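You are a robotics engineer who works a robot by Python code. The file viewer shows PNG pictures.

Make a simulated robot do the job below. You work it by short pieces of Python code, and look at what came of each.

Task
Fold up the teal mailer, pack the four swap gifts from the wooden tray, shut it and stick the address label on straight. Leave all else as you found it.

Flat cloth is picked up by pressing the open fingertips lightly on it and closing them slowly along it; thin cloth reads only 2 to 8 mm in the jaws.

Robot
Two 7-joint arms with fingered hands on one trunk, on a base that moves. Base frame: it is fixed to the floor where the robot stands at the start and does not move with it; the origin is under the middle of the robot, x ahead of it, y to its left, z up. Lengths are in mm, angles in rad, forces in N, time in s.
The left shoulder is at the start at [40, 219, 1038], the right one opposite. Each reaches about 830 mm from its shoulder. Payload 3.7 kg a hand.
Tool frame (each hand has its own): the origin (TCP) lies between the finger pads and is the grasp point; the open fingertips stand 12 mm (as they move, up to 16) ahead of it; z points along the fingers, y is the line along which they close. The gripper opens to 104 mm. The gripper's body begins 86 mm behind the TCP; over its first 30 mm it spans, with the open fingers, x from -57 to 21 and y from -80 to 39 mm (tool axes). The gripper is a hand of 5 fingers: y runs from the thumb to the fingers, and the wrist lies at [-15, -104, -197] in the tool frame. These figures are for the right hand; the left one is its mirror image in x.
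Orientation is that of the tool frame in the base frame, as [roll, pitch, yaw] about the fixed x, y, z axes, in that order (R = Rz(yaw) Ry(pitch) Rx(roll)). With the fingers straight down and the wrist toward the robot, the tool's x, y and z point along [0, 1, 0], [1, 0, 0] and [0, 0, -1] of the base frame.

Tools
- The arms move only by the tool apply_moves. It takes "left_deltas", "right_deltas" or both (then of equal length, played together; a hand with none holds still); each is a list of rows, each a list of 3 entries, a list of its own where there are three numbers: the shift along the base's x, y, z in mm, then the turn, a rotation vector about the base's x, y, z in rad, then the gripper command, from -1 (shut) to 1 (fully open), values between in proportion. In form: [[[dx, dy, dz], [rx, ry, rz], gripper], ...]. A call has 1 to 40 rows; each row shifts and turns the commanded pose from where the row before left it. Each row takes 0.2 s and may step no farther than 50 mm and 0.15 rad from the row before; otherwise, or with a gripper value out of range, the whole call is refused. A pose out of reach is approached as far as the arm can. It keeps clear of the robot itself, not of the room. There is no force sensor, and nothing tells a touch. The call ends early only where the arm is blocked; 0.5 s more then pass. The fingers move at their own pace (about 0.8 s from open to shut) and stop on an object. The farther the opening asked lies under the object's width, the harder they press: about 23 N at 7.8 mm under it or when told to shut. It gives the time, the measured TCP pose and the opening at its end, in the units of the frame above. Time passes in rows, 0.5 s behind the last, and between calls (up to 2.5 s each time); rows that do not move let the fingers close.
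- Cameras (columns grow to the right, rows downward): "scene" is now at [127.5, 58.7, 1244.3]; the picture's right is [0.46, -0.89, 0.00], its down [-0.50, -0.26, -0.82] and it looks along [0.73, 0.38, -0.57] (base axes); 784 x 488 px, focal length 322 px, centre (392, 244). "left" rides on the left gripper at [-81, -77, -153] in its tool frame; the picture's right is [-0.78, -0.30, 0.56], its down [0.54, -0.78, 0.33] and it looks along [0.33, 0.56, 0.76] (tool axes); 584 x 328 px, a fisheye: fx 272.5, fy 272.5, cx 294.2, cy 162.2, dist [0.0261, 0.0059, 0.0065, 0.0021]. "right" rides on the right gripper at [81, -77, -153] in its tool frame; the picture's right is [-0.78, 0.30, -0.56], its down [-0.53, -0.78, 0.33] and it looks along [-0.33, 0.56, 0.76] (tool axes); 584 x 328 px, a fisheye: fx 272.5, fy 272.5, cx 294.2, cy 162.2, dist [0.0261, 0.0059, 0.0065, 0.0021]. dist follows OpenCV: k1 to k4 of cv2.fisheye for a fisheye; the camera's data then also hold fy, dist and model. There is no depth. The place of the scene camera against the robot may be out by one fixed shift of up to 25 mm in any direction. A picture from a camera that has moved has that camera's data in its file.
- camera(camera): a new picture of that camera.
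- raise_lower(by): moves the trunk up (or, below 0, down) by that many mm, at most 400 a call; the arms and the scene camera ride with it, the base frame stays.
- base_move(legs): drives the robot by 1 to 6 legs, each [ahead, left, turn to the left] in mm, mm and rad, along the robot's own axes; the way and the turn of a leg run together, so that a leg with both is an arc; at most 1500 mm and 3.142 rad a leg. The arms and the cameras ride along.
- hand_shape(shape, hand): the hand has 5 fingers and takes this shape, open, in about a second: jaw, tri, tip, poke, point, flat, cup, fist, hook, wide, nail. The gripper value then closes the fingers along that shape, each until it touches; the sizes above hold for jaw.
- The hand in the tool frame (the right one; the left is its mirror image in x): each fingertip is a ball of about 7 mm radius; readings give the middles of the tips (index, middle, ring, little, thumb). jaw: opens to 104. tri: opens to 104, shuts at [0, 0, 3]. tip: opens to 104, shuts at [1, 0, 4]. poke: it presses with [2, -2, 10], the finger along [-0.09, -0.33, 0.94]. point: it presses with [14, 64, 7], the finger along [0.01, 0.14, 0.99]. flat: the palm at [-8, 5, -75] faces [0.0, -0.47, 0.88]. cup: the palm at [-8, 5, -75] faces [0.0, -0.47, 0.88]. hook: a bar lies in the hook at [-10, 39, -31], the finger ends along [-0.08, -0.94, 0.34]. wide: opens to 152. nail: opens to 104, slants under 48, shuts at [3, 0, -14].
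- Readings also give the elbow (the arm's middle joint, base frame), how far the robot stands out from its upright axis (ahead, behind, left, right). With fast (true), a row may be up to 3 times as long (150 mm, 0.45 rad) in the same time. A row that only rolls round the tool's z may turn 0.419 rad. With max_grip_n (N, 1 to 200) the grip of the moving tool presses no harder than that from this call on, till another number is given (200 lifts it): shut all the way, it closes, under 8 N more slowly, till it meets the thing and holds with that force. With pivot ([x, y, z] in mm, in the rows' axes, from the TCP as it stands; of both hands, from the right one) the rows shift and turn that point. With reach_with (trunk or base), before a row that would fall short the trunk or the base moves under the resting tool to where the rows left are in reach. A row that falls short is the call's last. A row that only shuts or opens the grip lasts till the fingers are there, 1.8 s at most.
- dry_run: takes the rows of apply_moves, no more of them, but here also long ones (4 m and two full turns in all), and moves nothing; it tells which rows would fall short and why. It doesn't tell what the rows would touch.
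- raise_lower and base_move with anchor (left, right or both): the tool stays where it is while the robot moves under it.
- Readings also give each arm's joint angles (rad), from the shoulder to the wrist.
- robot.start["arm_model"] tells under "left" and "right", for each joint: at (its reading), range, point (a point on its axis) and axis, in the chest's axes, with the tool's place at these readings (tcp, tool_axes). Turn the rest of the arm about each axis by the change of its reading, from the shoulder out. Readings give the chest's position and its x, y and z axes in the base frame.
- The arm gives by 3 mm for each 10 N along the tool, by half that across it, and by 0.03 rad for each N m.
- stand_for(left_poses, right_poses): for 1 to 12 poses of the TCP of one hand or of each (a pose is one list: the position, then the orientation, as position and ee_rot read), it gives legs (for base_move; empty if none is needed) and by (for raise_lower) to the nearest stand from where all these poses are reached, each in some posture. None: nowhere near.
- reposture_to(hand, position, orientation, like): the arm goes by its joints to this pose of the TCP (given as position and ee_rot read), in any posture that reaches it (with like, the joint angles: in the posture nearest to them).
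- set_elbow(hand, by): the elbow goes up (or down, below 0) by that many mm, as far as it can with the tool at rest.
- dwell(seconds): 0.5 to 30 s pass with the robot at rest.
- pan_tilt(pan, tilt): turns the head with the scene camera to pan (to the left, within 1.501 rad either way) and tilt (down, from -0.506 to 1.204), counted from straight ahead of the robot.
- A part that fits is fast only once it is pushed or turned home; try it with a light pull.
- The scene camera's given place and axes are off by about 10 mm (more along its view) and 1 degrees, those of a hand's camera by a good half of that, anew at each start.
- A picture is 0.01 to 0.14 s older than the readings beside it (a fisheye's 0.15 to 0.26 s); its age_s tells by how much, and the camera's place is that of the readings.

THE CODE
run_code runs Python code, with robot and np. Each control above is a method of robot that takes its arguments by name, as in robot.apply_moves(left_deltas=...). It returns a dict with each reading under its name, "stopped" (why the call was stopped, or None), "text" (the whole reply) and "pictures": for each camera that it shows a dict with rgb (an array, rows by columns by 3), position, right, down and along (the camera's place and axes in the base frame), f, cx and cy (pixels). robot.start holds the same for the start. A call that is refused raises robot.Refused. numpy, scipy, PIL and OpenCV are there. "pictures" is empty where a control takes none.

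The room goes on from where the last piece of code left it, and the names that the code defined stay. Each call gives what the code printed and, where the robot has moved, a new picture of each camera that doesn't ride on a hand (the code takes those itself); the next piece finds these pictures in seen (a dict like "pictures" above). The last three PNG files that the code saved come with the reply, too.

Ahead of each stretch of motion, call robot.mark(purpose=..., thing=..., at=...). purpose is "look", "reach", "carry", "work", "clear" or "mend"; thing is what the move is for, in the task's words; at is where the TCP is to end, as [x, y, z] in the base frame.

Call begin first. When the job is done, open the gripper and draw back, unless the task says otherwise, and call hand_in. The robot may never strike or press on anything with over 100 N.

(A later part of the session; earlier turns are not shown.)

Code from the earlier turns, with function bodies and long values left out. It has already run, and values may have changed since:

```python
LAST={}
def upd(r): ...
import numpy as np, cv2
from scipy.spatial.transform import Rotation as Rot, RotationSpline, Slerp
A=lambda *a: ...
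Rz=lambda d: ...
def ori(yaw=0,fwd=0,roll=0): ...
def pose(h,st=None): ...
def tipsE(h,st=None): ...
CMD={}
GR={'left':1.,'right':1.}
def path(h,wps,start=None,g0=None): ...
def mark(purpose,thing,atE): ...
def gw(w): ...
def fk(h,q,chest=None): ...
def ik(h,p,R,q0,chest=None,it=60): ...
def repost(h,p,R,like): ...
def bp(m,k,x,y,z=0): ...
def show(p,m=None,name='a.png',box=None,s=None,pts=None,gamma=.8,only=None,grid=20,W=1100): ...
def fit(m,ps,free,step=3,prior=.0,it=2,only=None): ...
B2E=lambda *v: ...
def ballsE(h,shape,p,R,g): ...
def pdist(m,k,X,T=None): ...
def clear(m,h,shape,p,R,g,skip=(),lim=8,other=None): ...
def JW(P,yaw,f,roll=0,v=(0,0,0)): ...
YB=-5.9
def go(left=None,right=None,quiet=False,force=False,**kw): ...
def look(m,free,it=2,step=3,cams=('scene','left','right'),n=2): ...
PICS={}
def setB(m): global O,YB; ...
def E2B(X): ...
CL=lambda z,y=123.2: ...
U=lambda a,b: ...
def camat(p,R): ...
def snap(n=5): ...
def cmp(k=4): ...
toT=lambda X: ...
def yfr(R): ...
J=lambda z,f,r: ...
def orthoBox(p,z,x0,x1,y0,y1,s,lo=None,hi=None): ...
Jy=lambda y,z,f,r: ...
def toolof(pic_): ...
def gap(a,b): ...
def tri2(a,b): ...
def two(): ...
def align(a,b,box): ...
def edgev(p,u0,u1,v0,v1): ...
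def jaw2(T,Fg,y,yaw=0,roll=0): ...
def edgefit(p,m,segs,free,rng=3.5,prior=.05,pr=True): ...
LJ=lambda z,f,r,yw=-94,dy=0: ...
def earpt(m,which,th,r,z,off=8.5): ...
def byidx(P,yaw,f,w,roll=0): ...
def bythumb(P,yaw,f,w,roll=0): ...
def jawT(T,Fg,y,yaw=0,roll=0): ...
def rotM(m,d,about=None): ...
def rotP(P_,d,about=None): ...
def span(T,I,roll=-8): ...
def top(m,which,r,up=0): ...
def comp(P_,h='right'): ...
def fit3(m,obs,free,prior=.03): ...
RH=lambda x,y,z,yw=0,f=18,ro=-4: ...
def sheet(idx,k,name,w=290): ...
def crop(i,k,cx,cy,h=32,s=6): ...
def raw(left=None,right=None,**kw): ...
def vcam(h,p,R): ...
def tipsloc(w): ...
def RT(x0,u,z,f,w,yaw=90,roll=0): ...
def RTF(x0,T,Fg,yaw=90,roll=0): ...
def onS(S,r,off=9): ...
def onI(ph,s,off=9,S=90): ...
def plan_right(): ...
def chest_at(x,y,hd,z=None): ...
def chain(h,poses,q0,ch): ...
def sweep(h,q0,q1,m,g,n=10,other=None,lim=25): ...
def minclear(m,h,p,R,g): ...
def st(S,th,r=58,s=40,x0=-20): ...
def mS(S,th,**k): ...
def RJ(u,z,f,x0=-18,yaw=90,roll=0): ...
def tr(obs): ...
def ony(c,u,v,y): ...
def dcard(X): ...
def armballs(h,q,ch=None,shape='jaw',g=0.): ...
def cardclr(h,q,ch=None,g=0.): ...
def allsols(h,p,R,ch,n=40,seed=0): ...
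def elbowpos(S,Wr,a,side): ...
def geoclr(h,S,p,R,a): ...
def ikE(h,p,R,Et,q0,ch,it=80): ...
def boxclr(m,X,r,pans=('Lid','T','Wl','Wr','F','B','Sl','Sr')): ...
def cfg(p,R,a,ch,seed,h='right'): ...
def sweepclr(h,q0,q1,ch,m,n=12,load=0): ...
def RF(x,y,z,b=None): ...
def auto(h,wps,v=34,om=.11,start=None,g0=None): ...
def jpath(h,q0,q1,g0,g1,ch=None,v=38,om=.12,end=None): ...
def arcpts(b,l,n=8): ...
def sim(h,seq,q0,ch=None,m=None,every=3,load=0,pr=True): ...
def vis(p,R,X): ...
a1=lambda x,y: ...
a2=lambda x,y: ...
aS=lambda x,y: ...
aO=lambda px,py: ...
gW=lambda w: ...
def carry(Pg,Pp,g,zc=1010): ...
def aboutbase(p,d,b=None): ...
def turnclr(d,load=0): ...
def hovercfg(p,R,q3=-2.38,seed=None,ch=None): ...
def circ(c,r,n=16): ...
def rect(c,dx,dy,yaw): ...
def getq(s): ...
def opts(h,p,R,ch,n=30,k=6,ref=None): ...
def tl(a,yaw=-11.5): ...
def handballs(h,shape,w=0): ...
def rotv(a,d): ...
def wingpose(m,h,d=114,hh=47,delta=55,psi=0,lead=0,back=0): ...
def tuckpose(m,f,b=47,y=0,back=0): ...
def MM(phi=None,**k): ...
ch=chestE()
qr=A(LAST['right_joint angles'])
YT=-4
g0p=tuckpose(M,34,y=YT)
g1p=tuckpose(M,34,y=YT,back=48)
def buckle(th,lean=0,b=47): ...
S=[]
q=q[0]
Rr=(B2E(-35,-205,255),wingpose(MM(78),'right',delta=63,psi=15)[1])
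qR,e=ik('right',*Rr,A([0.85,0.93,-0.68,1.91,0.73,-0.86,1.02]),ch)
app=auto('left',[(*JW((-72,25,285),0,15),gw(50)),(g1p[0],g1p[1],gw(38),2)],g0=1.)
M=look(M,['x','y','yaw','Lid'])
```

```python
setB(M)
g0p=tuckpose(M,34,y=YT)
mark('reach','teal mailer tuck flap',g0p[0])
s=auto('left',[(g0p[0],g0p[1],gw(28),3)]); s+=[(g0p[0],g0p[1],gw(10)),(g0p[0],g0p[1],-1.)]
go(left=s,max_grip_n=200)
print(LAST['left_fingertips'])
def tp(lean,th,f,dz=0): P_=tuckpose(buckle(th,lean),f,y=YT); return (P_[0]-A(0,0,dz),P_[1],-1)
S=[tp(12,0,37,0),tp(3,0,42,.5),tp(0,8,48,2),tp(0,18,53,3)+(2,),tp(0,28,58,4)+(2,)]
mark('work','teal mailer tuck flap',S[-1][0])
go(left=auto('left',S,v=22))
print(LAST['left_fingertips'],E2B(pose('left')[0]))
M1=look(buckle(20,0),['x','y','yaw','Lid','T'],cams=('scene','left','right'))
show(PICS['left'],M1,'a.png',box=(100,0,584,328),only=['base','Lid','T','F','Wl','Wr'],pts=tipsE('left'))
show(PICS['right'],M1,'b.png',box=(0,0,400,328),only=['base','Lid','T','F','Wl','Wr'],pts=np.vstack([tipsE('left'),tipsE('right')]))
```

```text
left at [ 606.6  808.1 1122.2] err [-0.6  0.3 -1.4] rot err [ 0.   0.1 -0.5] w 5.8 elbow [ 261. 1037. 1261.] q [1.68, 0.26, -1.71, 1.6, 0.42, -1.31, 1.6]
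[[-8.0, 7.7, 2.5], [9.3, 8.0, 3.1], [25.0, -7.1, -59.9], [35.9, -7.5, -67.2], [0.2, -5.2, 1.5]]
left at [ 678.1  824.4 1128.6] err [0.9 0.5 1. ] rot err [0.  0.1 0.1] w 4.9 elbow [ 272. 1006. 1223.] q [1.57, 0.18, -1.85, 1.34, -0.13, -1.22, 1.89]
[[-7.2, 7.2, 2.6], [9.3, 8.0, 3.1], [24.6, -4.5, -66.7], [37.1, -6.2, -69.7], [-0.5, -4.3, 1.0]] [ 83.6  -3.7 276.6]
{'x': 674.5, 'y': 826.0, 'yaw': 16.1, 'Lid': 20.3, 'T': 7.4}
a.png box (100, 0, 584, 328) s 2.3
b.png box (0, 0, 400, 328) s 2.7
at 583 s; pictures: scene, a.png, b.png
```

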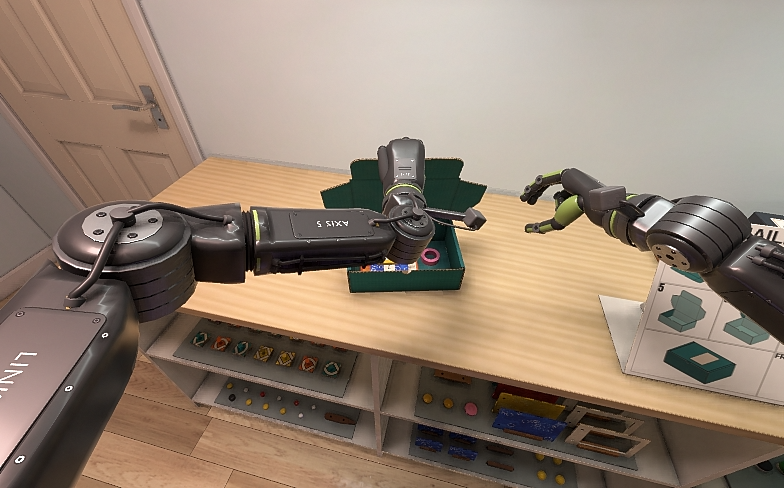

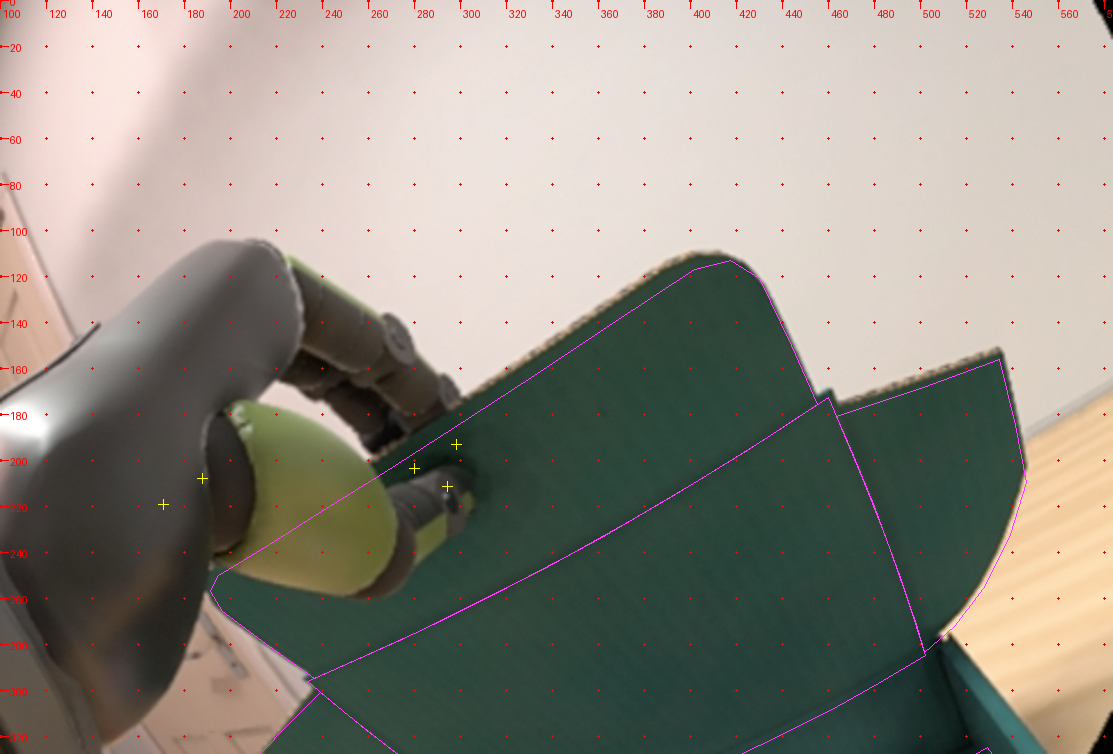

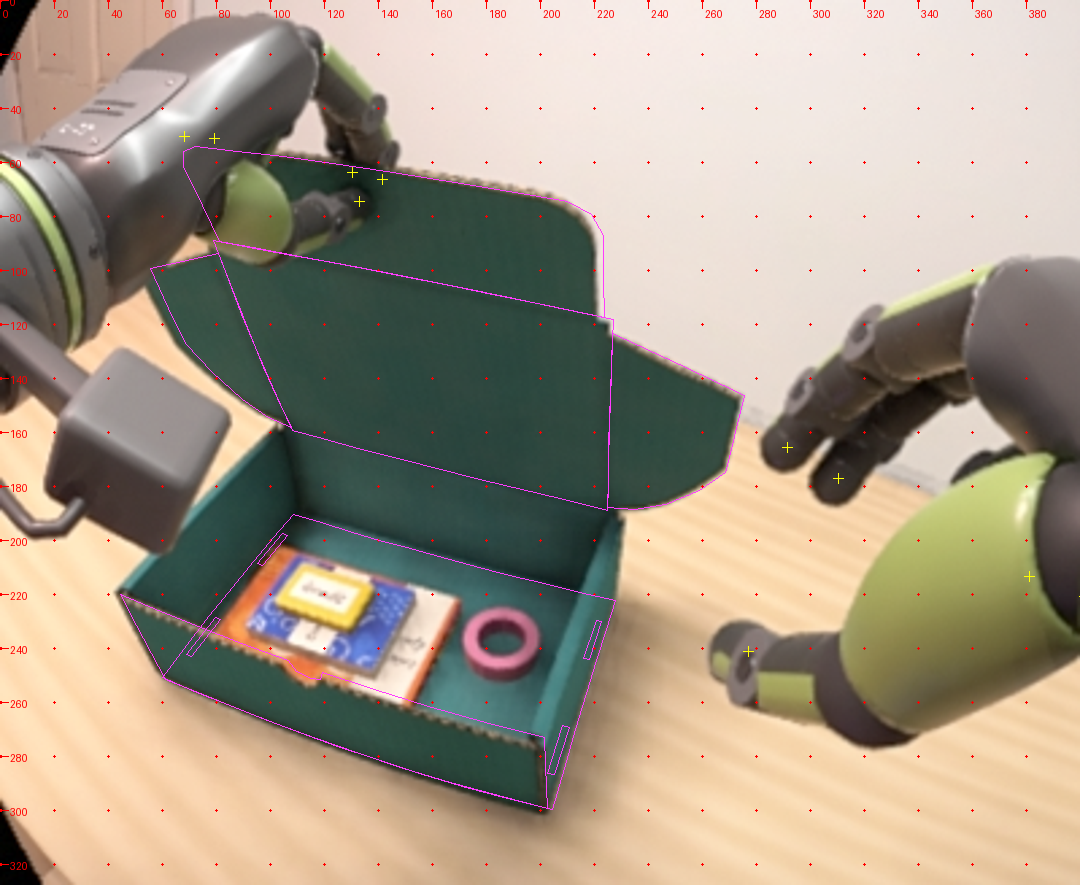

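```python
M1=fit(M1,list(PICS.values()),['x','y','yaw','Lid','T','pitch','z'],step=3,it=3)
show(PICS['left'],M1,'a.png',box=(100,0,584,328),only=['base','Lid','T','F','Wl','Wr'],pts=tipsE('left'))
show(PICS['right'],M1,'b.png',box=(0,0,400,328),only=['base','Lid','T','F','Wl','Wr'],pts=np.vstack([tipsE('left'),tipsE('right')]))
show(PICS['scene'],M1,'c.png',only=['base','Lid','T','F','Wl','Wr'])
print(pdist(M1,'T',tipsE('left')[[0,1,4]])[1]-A(316.5,0,0))
```

```text
{'x': 675.4, 'y': 827.8, 'yaw': 15.9, 'Lid': 20.0, 'T': 7.0, 'pitch': -2.4, 'z': 854.5}
a.png box (100, 0, 584, 328) s 2.3
b.png box (0, 0, 400, 328) s 2.7
c.png box (298, 138, 506, 312) s 5.1
[[ 53.  -11.5  -6.2]
 [ 52.7   4.9  -7.9]
 [ 48.4  -4.5   4.2]]
at 583 s; pictures: a.png, b.png, c.png
```

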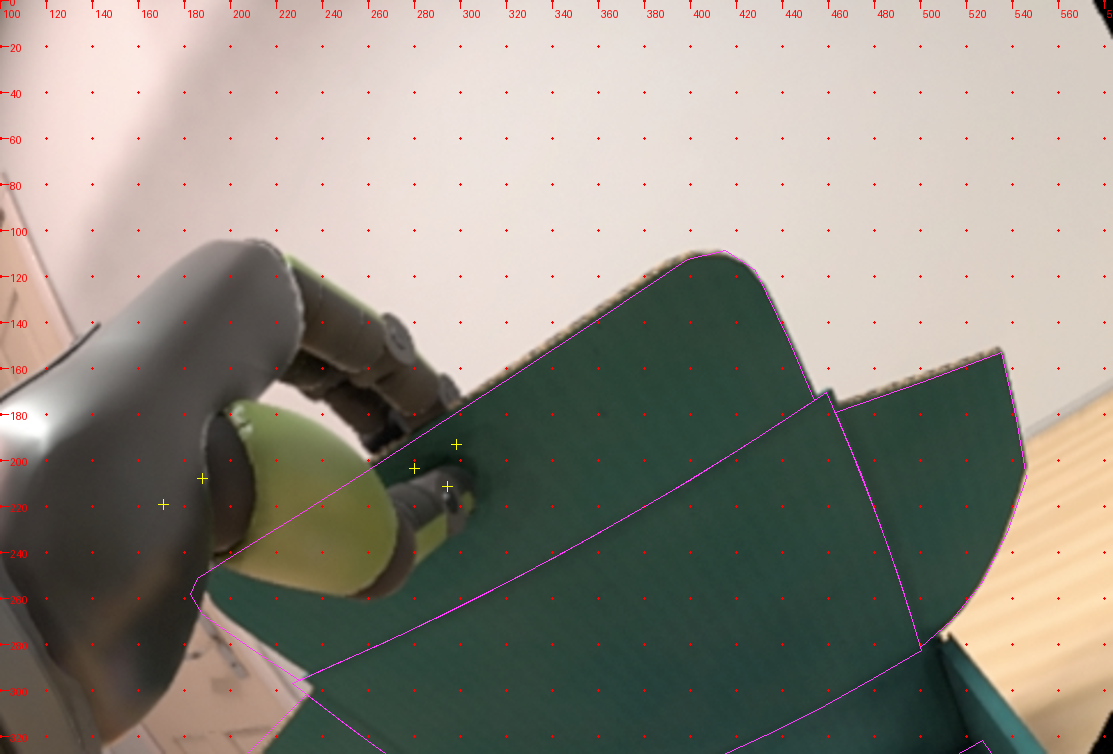

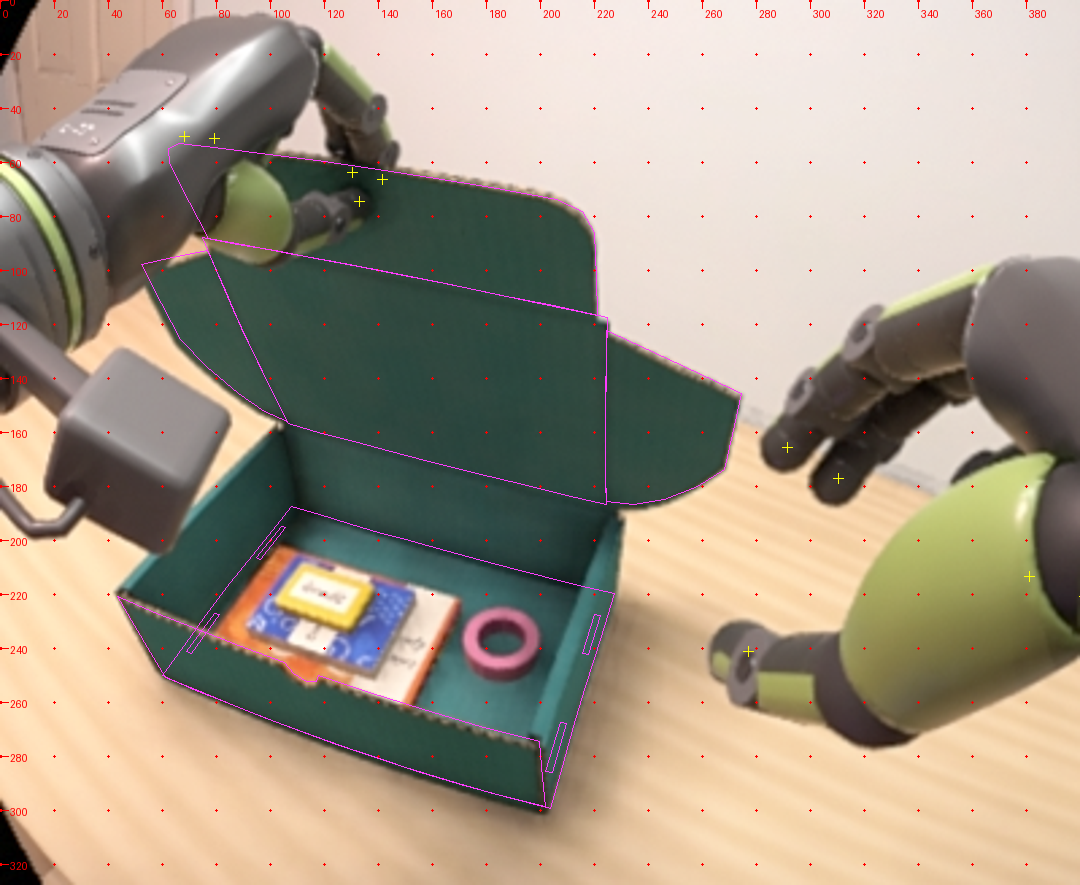

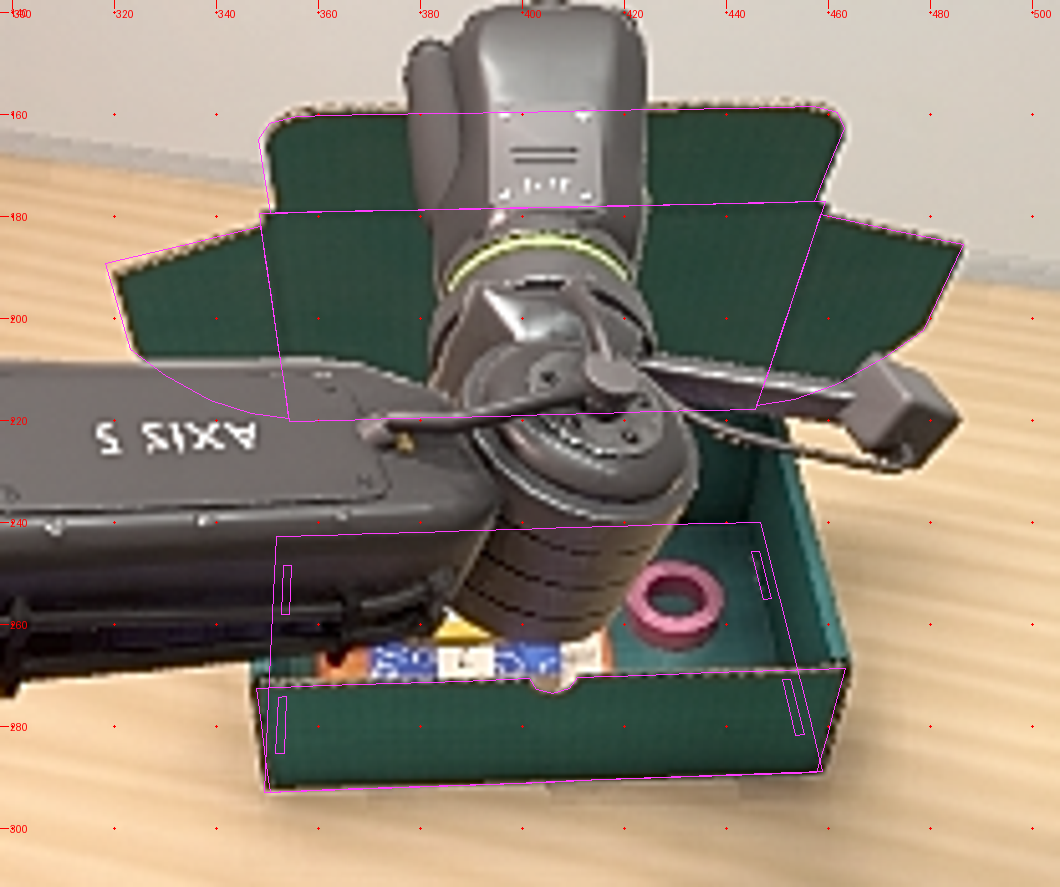

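```python
M0=dict(M); M=dict(M1,pitch=0,z=852); setB(M)
Lp=CMD['left']; print(E2B(Lp[0]),yfr(Lp[1]))
YF=-50
def fpose(m,f=28,back=0,y=YF,hz=57):
    P=bp(m,'F',-81.5-hz,y,-1); Q=ori(m['yaw'],f); return P-Q[:,2]*(3+back),Q
f1=fpose(M,back=46); f0=fpose(M)
sr=auto('right',[(B2E(-122,-150,178),Slerp([0,1],Rot.from_matrix([CMD['right'][1],f1[1]]))(.55).as_matrix(),gw(40)),(f1[0],f1[1],gw(36))],v=30)
sl=path('left',[(Lp[0]-A(0,0,5),None,-1,len(sr))])
for (p_,R_,g_),l_ in zip(sr,sl): print(E2B(p_).round(0),clear(M,'right','tri',p_,R_,g_,lim=25,other=('left','tri',*l_)))
q=sim('right',sr+auto('right',[(*f0,gw(30))],start=f1,g0=gw(36)),LAST['right_joint angles'],m=M,every=3)
print(clear(M,'right','tri',*f0,-1,skip=['F'],lim=25,other=('left','tri',*sl[-1])))
```

```text
[  0.6  -4.3 275.6] [-3. 58.  0.]
[-128. -190.  234.] []
[-126. -178.  215.] []
[-124. -165.  196.] []
[-122. -150.  178.] []
[-120. -134.  161.] ['HANDS camera-wrist 26']
[-117. -115.  145.] ['HANDS camera-wrist 10']
[-114.  -95.  129.] ['HANDS camera-wrist 0']
[-111.  -73.  114.] ['HANDS camera-wrist 2']
[-107.  -50.  100.] ['HANDS camera-wrist 14']
2 [ 601.  635. 1048.] elb [ 292.  289. 1099.] q [0.9, 0.86, -0.91, 1.93, 0.42, -0.94, 1.14] m 0.58 j4 card 194@91 box 120 
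5 [595. 685. 997.] elb [ 307.  340. 1067.] q [0.87, 0.67, -1.02, 1.87, 0.16, -1.06, 1.16] m 0.65 j4 card 201@12 box 69 
8 [586. 750. 952.] elb [ 318.  410. 1041.] q [0.87, 0.43, -1.13, 1.71, -0.05, -1.16, 1.16] m 0.80 j4 card 194@8 box 26 
10 [606. 756. 912.] elb [ 314.  423. 1032.] q [0.84, 0.39, -1.15, 1.55, -0.11, -1.03, 1.21] m 0.79 j2 card 195@8 box 8 
worst card 165 box 8
[]
at 583 s; pictures: none, as the robot has not moved
```

```python
YF=-58
f1=fpose(M,back=42,y=YF,f=32); f0=fpose(M,y=YF,f=32)
SL=Slerp([0,1],Rot.from_matrix([CMD['right'][1],f1[1]]))
sr=auto('right',[(B2E(-128,-205,170),SL(.35).as_matrix(),gw(40)),(B2E(-122,-150,112),SL(.8).as_matrix(),gw(38)),(f1[0],f1[1],gw(36))],v=34)
sl=path('left',[(Lp[0]-A(0,0,5),None,-1,len(sr))])
bad=0
for (p_,R_,g_),l_ in zip(sr,sl):
    X,r,part=ballsE('right','tri',p_,R_,g_); Y,r2,_=armballs('left',A(LAST['left_joint angles']))[:3] if len(armballs('left',A(LAST['left_joint angles'])))>2 else (*armballs('left',A(LAST['left_joint angles'])),0)
    d=(np.linalg.norm(X[:,None]-Y,axis=-1)-r[:,None]-r2).min(); print(E2B(p_).round(0),round(d),clear(M,'right','tri',p_,R_,g_,lim=18))
q=sim('right',sr,LAST['right_joint angles'],m=M,every=4)
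```

```text
[-128. -203.  223.] 94 []
[-128. -205.  195.] 82 []
[-128. -205.  170.] 77 []
[-127. -196.  147.] 72 []
[-125. -174.  126.] 69 []
[-122. -150.  112.] 62 []
[-118. -124.  104.] 49 []
[-114.  -93.   98.] 40 []
[-108.  -58.   95.] 37 []
3 [607. 605. 999.] elb [ 266.  273. 1081.] q [0.75, 0.9, -0.89, 1.89, 0.28, -0.78, 1.17] m 0.62 j4 card 158@92 box 99 
7 [591. 707. 950.] elb [ 291.  371. 1025.] q [0.74, 0.54, -1.01, 1.79, -0.12, -1.04, 1.15] m 0.73 j4 card 198@11 box 25 
8 [587. 742. 947.] elb [ 298.  405. 1018.] q [0.76, 0.43, -1.05, 1.73, -0.18, -1.1, 1.14] m 0.79 j4 card 198@8 box 22 
worst card 147 box 22
at 583 s; pictures: none, as the robot has not moved
```

```python
mark('mend','teal mailer front wall',f0[0])
go(left=sl,right=sr)
M=look(M,['x','y','yaw','Lid','T'])
M2=fit(M,list(PICS.values()),['x','y','yaw','Lid','T','pitch','z'],step=2,it=2)
show(PICS['right'],M,'b.png',box=(0,0,450,328),only=['base','Lid','T','F','Wl','Wr','Pr'],pts=np.vstack([tipsE('left'),tipsE('right')]))
print(pdist(M,'T',tipsE('left')[[0,1,4]])[1]-A(316.5,0,0),pdist(M,'F',tipsE('right')[[0,1,4]])[1]+A(81.5,0,0))
```

```text
left at [ 677.4  825.3 1122.2] err [ 0.2  1.5 -0.4] rot err [0.  0.1 0.1] w 4.0 elbow [ 272. 1005. 1220.] q [1.55, 0.17, -1.85, 1.34, -0.16, -1.22, 1.91]
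right at [587.4 741.3 948.2] err [ 0.3 -1.1  1.1] rot err [0.1 0.3 0.3] w 35.8 elbow [ 290.  411. 1018.] q [0.74, 0.43, -1.02, 1.73, -0.18, -1.08, 1.12]
{'x': 686.0, 'y': 829.0, 'yaw': 16.2, 'Lid': 25.1, 'T': 4.0}
{'x': 686.8, 'y': 829.6, 'yaw': 15.9, 'Lid': 25.0, 'T': 4.2, 'pitch': -0.7, 'z': 852.4}
b.png box (0, 0, 450, 328) s 2.4
[[58.1 -7.7 -1.7]
 [57.4  3.9 -0.3]
 [53.  -1.8 10.4]] [[-106.5  -47.8   -9.9]
 [-106.   -66.1   -9.8]
 [ -81.1  -57.   -55. ]]
at 586 s; pictures: scene, b.png
```

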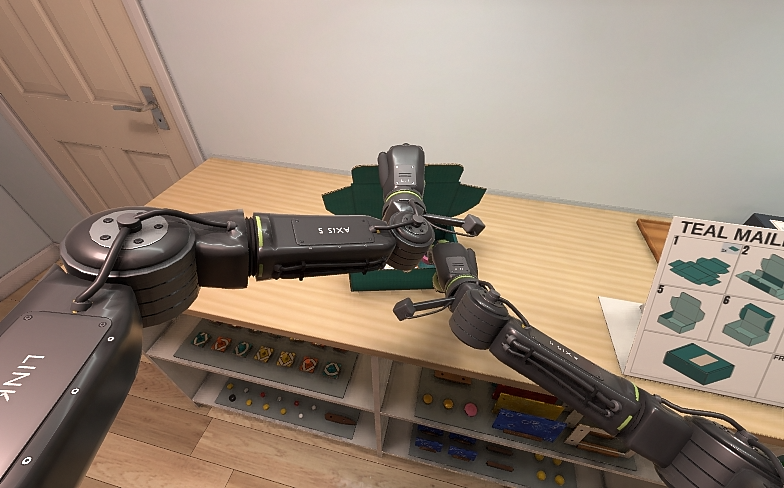

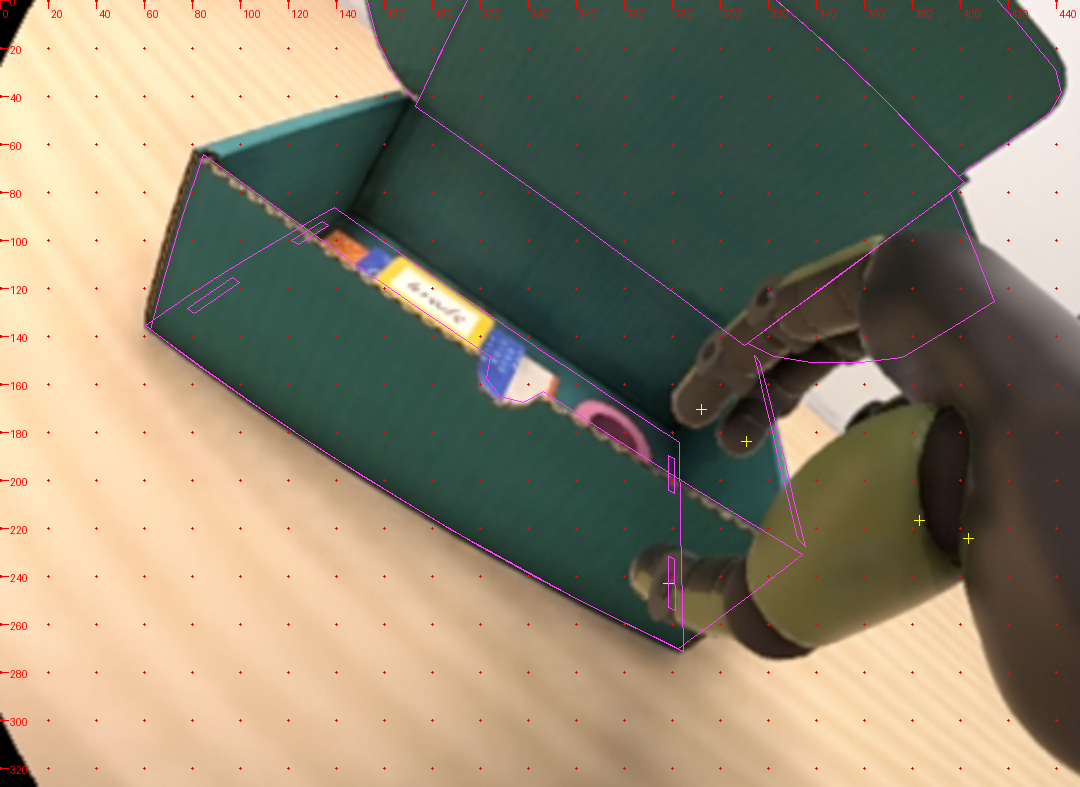

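```python
setB(M)
f0=fpose(M,y=YF,f=30)
mark('mend','teal mailer front wall',f0[0])
s=auto('right',[(f0[0]+f0[1]@A(0,2,-18),f0[1],gw(32),2),(*f0,gw(26),2)]); s+=[(*f0,gw(10)),(*f0,-1.)]
for p_,R_,g_ in s[:4]: print(E2B(p_).round(0),clear(M,'right','tri',p_,R_,g_,lim=8,other=('left','tri',*CMD['left'],-1)))
go(right=s,max_grip_n=200)
print(LAST['right_fingertips'])
M=look(M,['x','y','yaw','Lid','T'])
show(PICS['right'],M,'b.png',box=(0,0,450,328),only=['base','Lid','T','F','Wl','Wr','Pr'],pts=np.vstack([tipsE('left'),tipsE('right')]))
print(pdist(M,'T',tipsE('left')[[0,1,4]])[1]-A(316.5,0,0),pdist(M,'F',tipsE('right')[[0,1,4]])[1]+A(81.5,0,0))
```

```text
[-103.  -57.   85.] []
[-93. -58.  76.] []
[-88. -58.  68.] []
[-86. -58.  60.] []
right at [619.7 749.3 910.5] err [ 0.1  0.  -1. ] rot err [ 0.2  0.1 -0.2] w 4.6 elbow [ 293.  427. 1017.] q [0.75, 0.36, -1.02, 1.52, -0.18, -0.94, 1.13]
[[8.5, 7.2, 2.8], [-8.4, 7.2, 2.7], [-24.2, -7.7, -60.4], [-36.0, -7.8, -67.0], [0.0, -6.1, 1.2]]
{'x': 687.9, 'y': 828.7, 'yaw': 16.6, 'Lid': 25.3, 'T': 3.3}
b.png box (0, 0, 450, 328) s 2.4
[[59.9 -9.8  0.2]
 [58.6  7.   0.6]
 [53.8 -1.3 11.9]] [[-59.6 -48.2   4.3]
 [-59.6 -65.1   4.1]
 [-54.8 -56.5  -8.3]]
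at 589 s; pictures: scene, b.png
```

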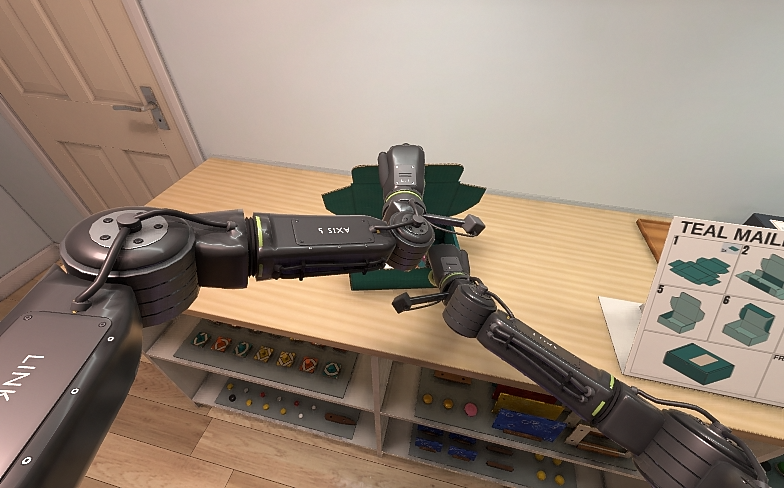

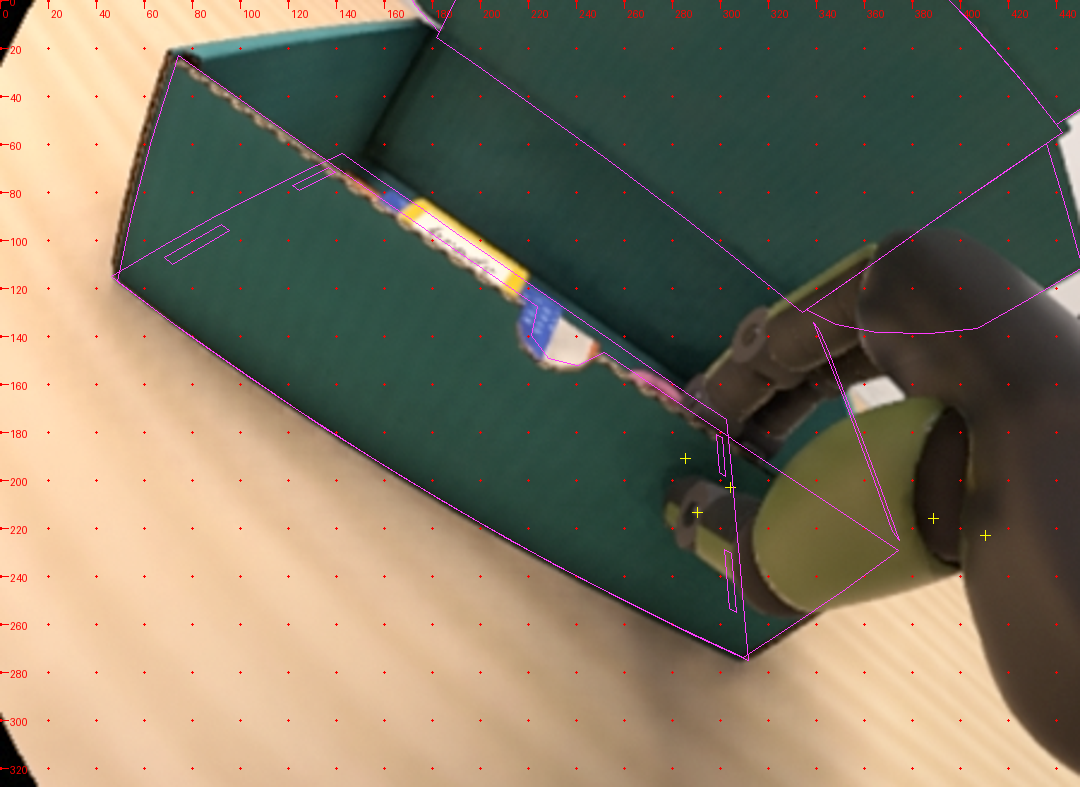

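```python
Mc=dict(M,x=687,y=829,yaw=16.4); Mt=dict(M,x=597,y=809,yaw=12.5,Lid=2,T=0)
def carry(P,R,ma,mb):
    Q=Rz(mb['yaw']-ma['yaw']); return A(mb['x'],mb['y'],0)+Q@(P-A(ma['x'],ma['y'],0)),Q@R
rt=carry(*CMD['right'],Mc,Mt); lt=tuckpose(Mt,40,b=47,y=YT)
n=8
sr=path('right',[(None,None,-1,1),(rt[0],rt[1],-1,n)])
sl=path('left',[(None,None,gw(11),1),(lt[0],lt[1],gw(11),n)])
sl[0]=(sl[0][0],sl[0][1],gw(11))
print([round(float(np.linalg.norm(sr[i+1][0]-sr[i][0]))) for i in range(n)])
sim('right',sr,LAST['right_joint angles'],every=9)
mark('mend','teal mailer',rt[0])
go(left=sl,right=sr)
M=look(Mt,['x','y','yaw','Lid','T'])
show(PICS['left'],M,'a.png',box=(100,0,584,328),only=['base','Lid','T','F','Wl','Wr'],pts=tipsE('left'))
show(PICS['right'],M,'b.png',box=(0,0,450,328),only=['base','Lid','T','F','Wl','Wr','Pr'],pts=np.vstack([tipsE('left'),tipsE('right')]))
print(pdist(M,'T',tipsE('left')[[0,1,4]])[1]-A(316.5,0,0),pdist(M,'F',tipsE('right')[[0,1,4]])[1]+A(81.5,0,0))
```

```text
[2, 5, 8, 11, 14, 17, 19, 22]
8 [524. 734. 912.] elb [258. 402. 986.] q [0.58, 0.42, -1.05, 1.86, -0.35, -1.24, 1.18] m 0.65 j4 card 215@8 box 999 
worst card 199 box 999
left at [ 678.8  824.9 1135.2] err [-0.3  1.8 -1.1] rot err [0.  0.  0.1] w 11.7 elbow [ 272. 1007. 1253.] q [1.66, 0.18, -1.73, 1.29, 0.31, -1.1, 1.59]
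right at [524.  732.4 912.6] err [-0.3 -1.7  1.1] rot err [ 0.1  0.2 -0.2] w 3.8 elbow [254. 399. 988.] q [0.58, 0.42, -1.05, 1.87, -0.34, -1.24, 1.19]
{'x': 611.1, 'y': 794.9, 'yaw': 2.6, 'Lid': 6.2, 'T': 3.3}
a.png box (100, 0, 584, 328) s 2.3
b.png box (0, 0, 450, 328) s 2.4
[[ 51.8  20.2 -15.4]
 [ 51.8  36.7 -12.5]
 [ 39.3  25.4   7. ]] [[-61.6 -49.7   1.4]
 [-61.5 -64.1   1.3]
 [-57.3 -57.5 -10.3]]
at 592 s; pictures: scene, a.png, b.png
```

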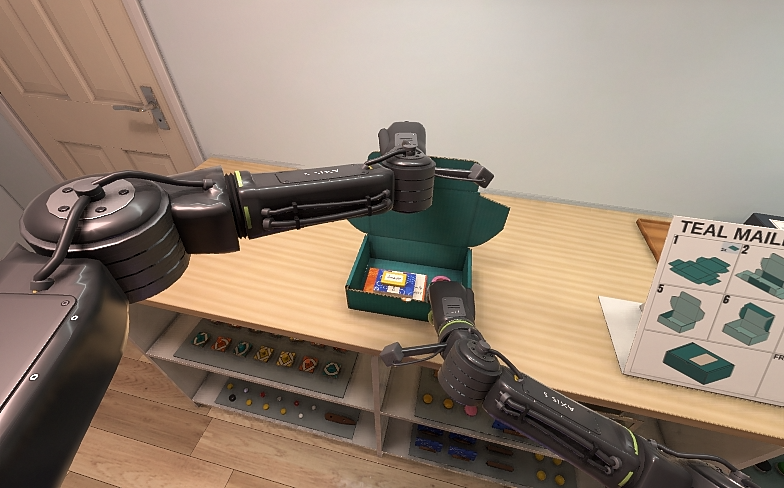

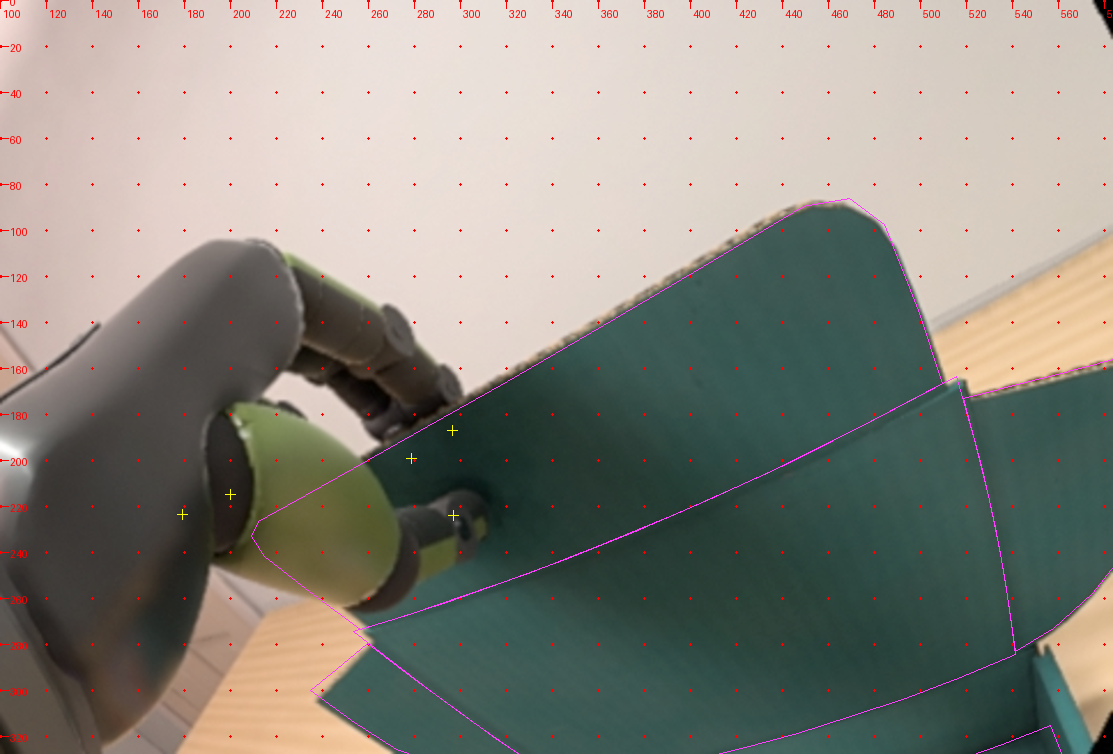

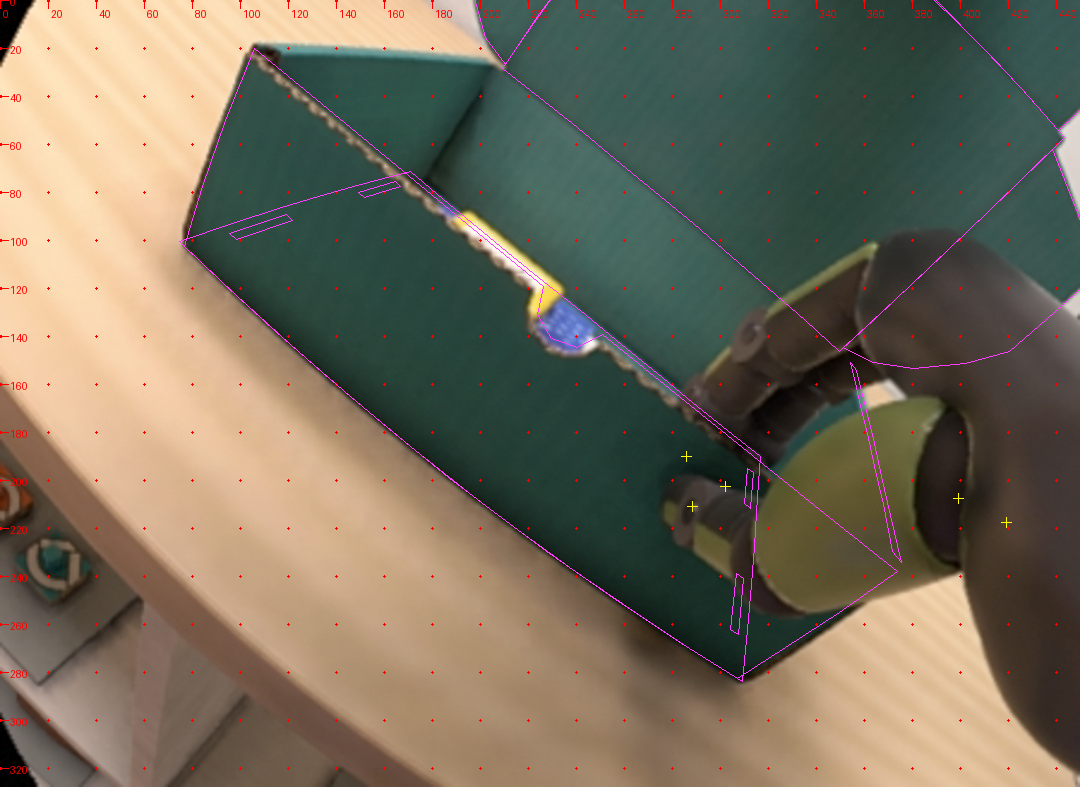

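```python
YT=26
pa=pose('left')[0]
c1=(CMD['left'][0]+A(2,0,0),ori(8,40))
lt=tuckpose(Mt,42,b=46,y=YT); lt=(lt[0]-A(0,0,1.5),lt[1]); print(c1[0],lt[0])
sl=[(*c1,-1.)]+path('left',[(lt[0],lt[1],-1,4)],start=c1,g0=-1)
mark('mend','teal mailer',lt[0])
go(left=sl)
M=look(Mt,['x','y','yaw','Lid','T'])
show(PICS['left'],M,'a.png',box=(100,0,584,328),only=['base','Lid','T','F','Wl','Wr'],pts=tipsE('left'))
show(PICS['right'],M,'b.png',box=(0,0,450,328),only=['base','Lid','T','F','Wl','Wr','Pr'],pts=np.vstack([tipsE('left'),tipsE('right')]))
print(pdist(M,'T',tipsE('left')[[0,1,4]])[1]-A(316.5,0,0),pdist(M,'F',tipsE('right')[[0,1,4]])[1]+A(81.5,0,0))
```

```text
[ 681.1  823.1 1136.3] [ 672.5  852.4 1133.7]
left at [ 670.7  850.6 1133.5] err [-1.8 -1.8 -0.2] rot err [-0.2  0.3 -0.3] w 3.2 elbow [ 262. 1032. 1250.] q [1.64, 0.26, -1.74, 1.38, 0.24, -1.08, 1.63]
{'x': 609.3, 'y': 803.3, 'yaw': 7.0, 'Lid': 5.5, 'T': 6.0}
a.png box (100, 0, 584, 328) s 2.3
b.png box (0, 0, 450, 328) s 2.4
[[48.1 30.7 -4.1]
 [47.2 47.8 -3.6]
 [39.6 37.6  8.3]] [[-61.1 -49.2   1.4]
 [-61.4 -65.    2.1]
 [-57.2 -57.7  -9.2]]
at 593 s; pictures: scene, a.png, b.png
```

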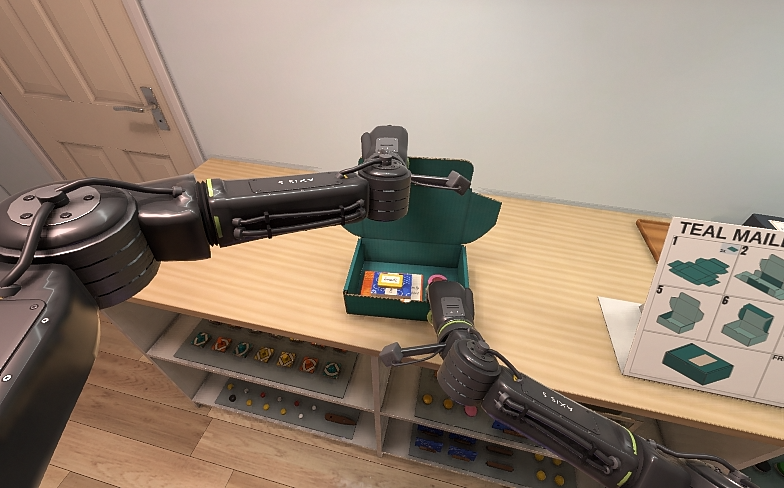

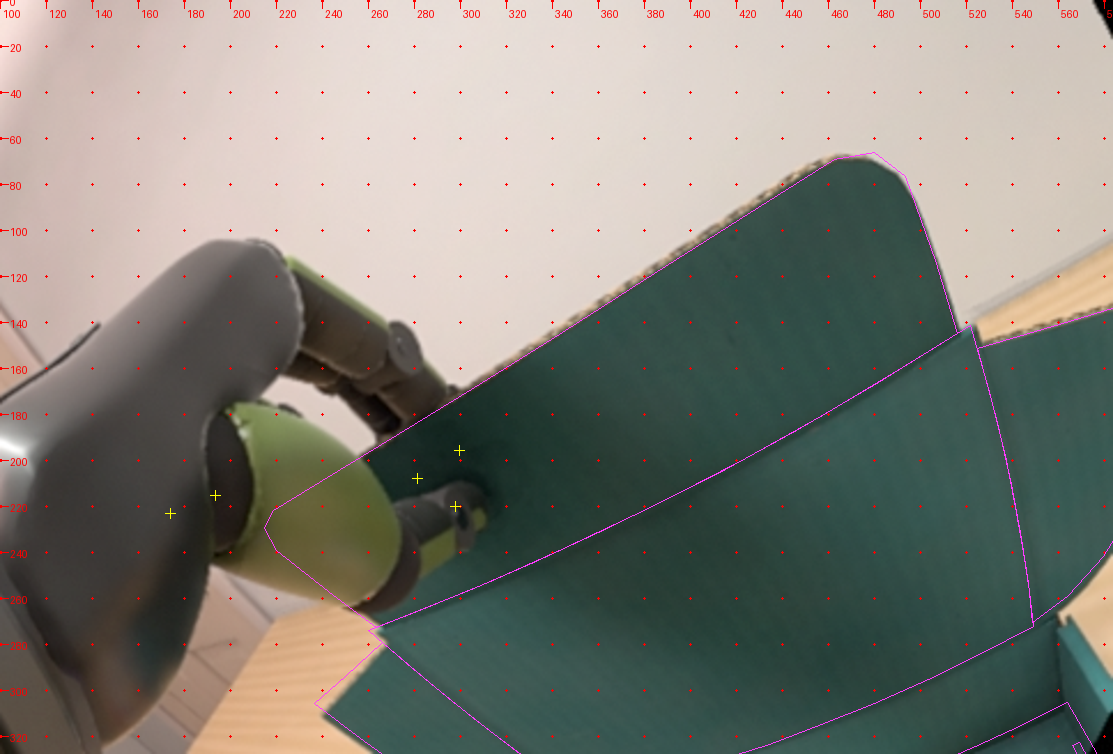

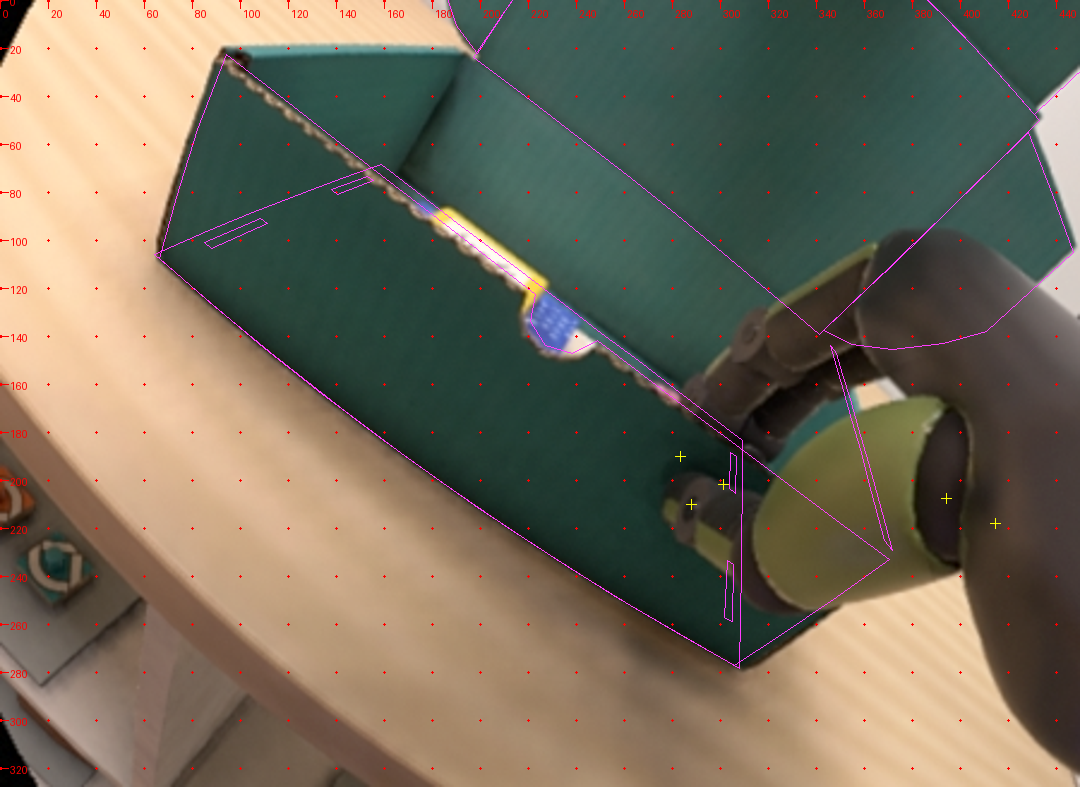

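```python
M2=fit(M,list(PICS.values()),['x','y','yaw','Lid','T','pitch','roll','z'],step=2,it=3)
print(pdist(M2,'T',tipsE('left')[[0,1,4]])[1]-A(316.5,0,0),pdist(M2,'F',tipsE('right')[[0,1,4]])[1]+A(81.5,0,0))
show(PICS['scene'],M2,'c.png',only=['base','Lid','T','F','Wl','Wr'])
setB(M); print(E2B(tipsE('left')[[0,1,4]]))
```

```text
{'x': 609.4, 'y': 802.9, 'yaw': 6.4, 'Lid': 5.8, 'T': 4.9, 'pitch': 0.3, 'roll': -0.4, 'z': 851.4}
[[49.5 29.8 -2.6]
 [48.8 47.  -2. ]
 [40.9 36.7  9.7]] [[-61.  -50.1   1.6]
 [-61.1 -65.9   2.4]
 [-56.9 -58.7  -9. ]]
c.png box (308, 134, 521, 343) s 4.2
[[ 71.5  30.7 282.9]
 [ 71.2  47.8 282. ]
 [ 60.7  37.6 272.5]]
at 593 s; pictures: c.png
```

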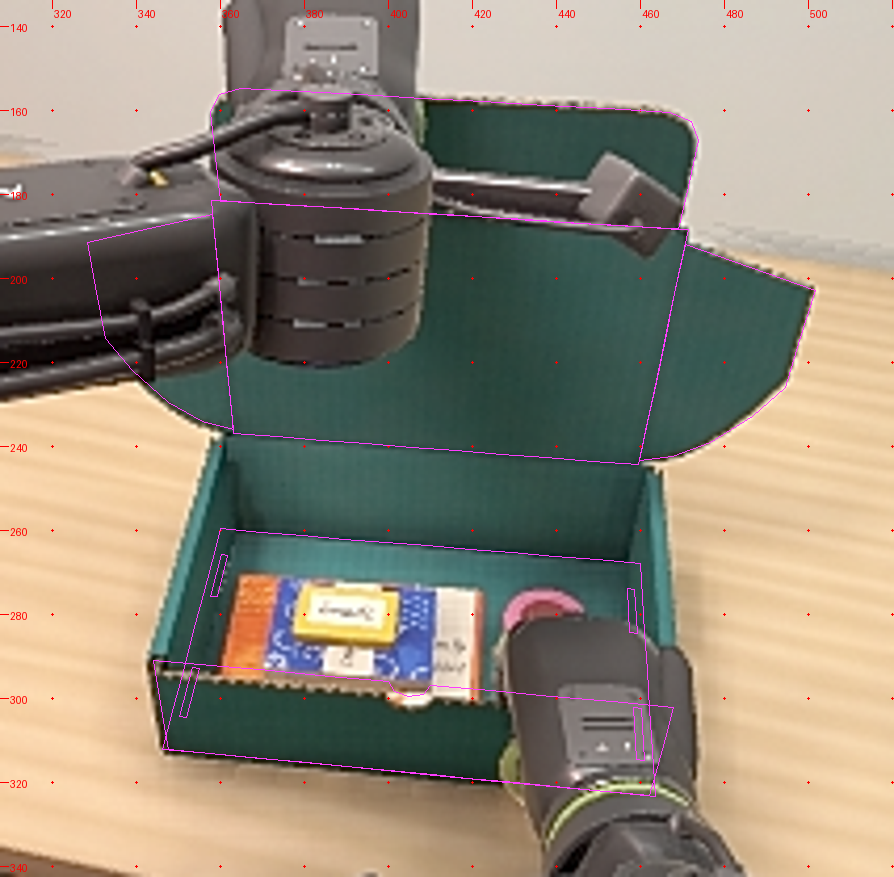

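```python
def tp(lean,th,f,dz=0,b=44,y=38,yaw=None):
    a=np.degrees(np.arctan2(b*np.sin(np.radians(th)),159.5+b*np.cos(np.radians(th))))
    m=MM(90+a-lean,T=th); P=bp(m,'T',316.5+b,y,-1); Q=ori(m['yaw']+2 if yaw is None else yaw,f); return (P-Q[:,2]*3-A(0,0,dz),Q,-1)
print(E2B(CMD['left'][0]),E2B(tp(5,6,42)[0]))
S=[tp(3,12,47,1.5,yaw=11)+(1,),tp(2,25,53,3,yaw=10)+(2,),tp(2,38,58,3)+(2,),tp(2,50,62,2)+(2,)]
sl=auto('left',S); 
for p_,R_,g_ in sl: print(E2B(p_).round(1))
sr=path('right',[(CMD['right'][0]+Rz(YB)@A(2.5,0,0),None,-1,2),(None,None,-1,len(sl)-2)])
mark('work','teal mailer tuck flap',S[-1][0])
go(left=sl,right=sr)
M1=look(dict(M,T=45,Lid=-6),['x','y','yaw','Lid','T'])
show(PICS['left'],M1,'a.png',box=(100,0,584,328),only=['base','Lid','T','F','Wl','Wr'],pts=tipsE('left'))
print(pdist(M1,'T',tipsE('left')[[0,1,4]])[1]-A(316.5,0,0))
```

```text
[ 68.7  41.  281.7] [ 65.4  37.9 280.4]
[ 72.3  37.8 278.7]
[ 74.6  37.8 276.6]
[ 75.7  37.9 274.7]
[ 75.6  37.9 272.7]
[ 75.6  37.9 270.5]
[ 75.6  37.9 268.4]
[ 75.6  37.9 266.2]
left at [ 678.8  849.  1124.2] err [-0.9 -1.2  6. ] rot err [-0.1 -0.2 -0.3] w 3.0 elbow [ 259. 1035. 1205.] q [1.5, 0.27, -1.82, 1.36, -0.35, -1.12, 1.97]
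right at [527.4 734.8 911.6] err [0.6 0.5 0.1] rot err [ 0.1  0.2 -0.1] w 3.8 elbow [255. 400. 993.] q [0.58, 0.42, -1.05, 1.85, -0.33, -1.23, 1.19]
{'x': 609.4, 'y': 803.5, 'yaw': 6.6, 'Lid': -4.1, 'T': 40.1}
a.png box (100, 0, 584, 328) s 2.3
[[46.2 27.9 -4.8]
 [46.8 45.5 -3. ]
 [41.9 36.5  8.5]]
at 595 s; pictures: scene, a.png
```

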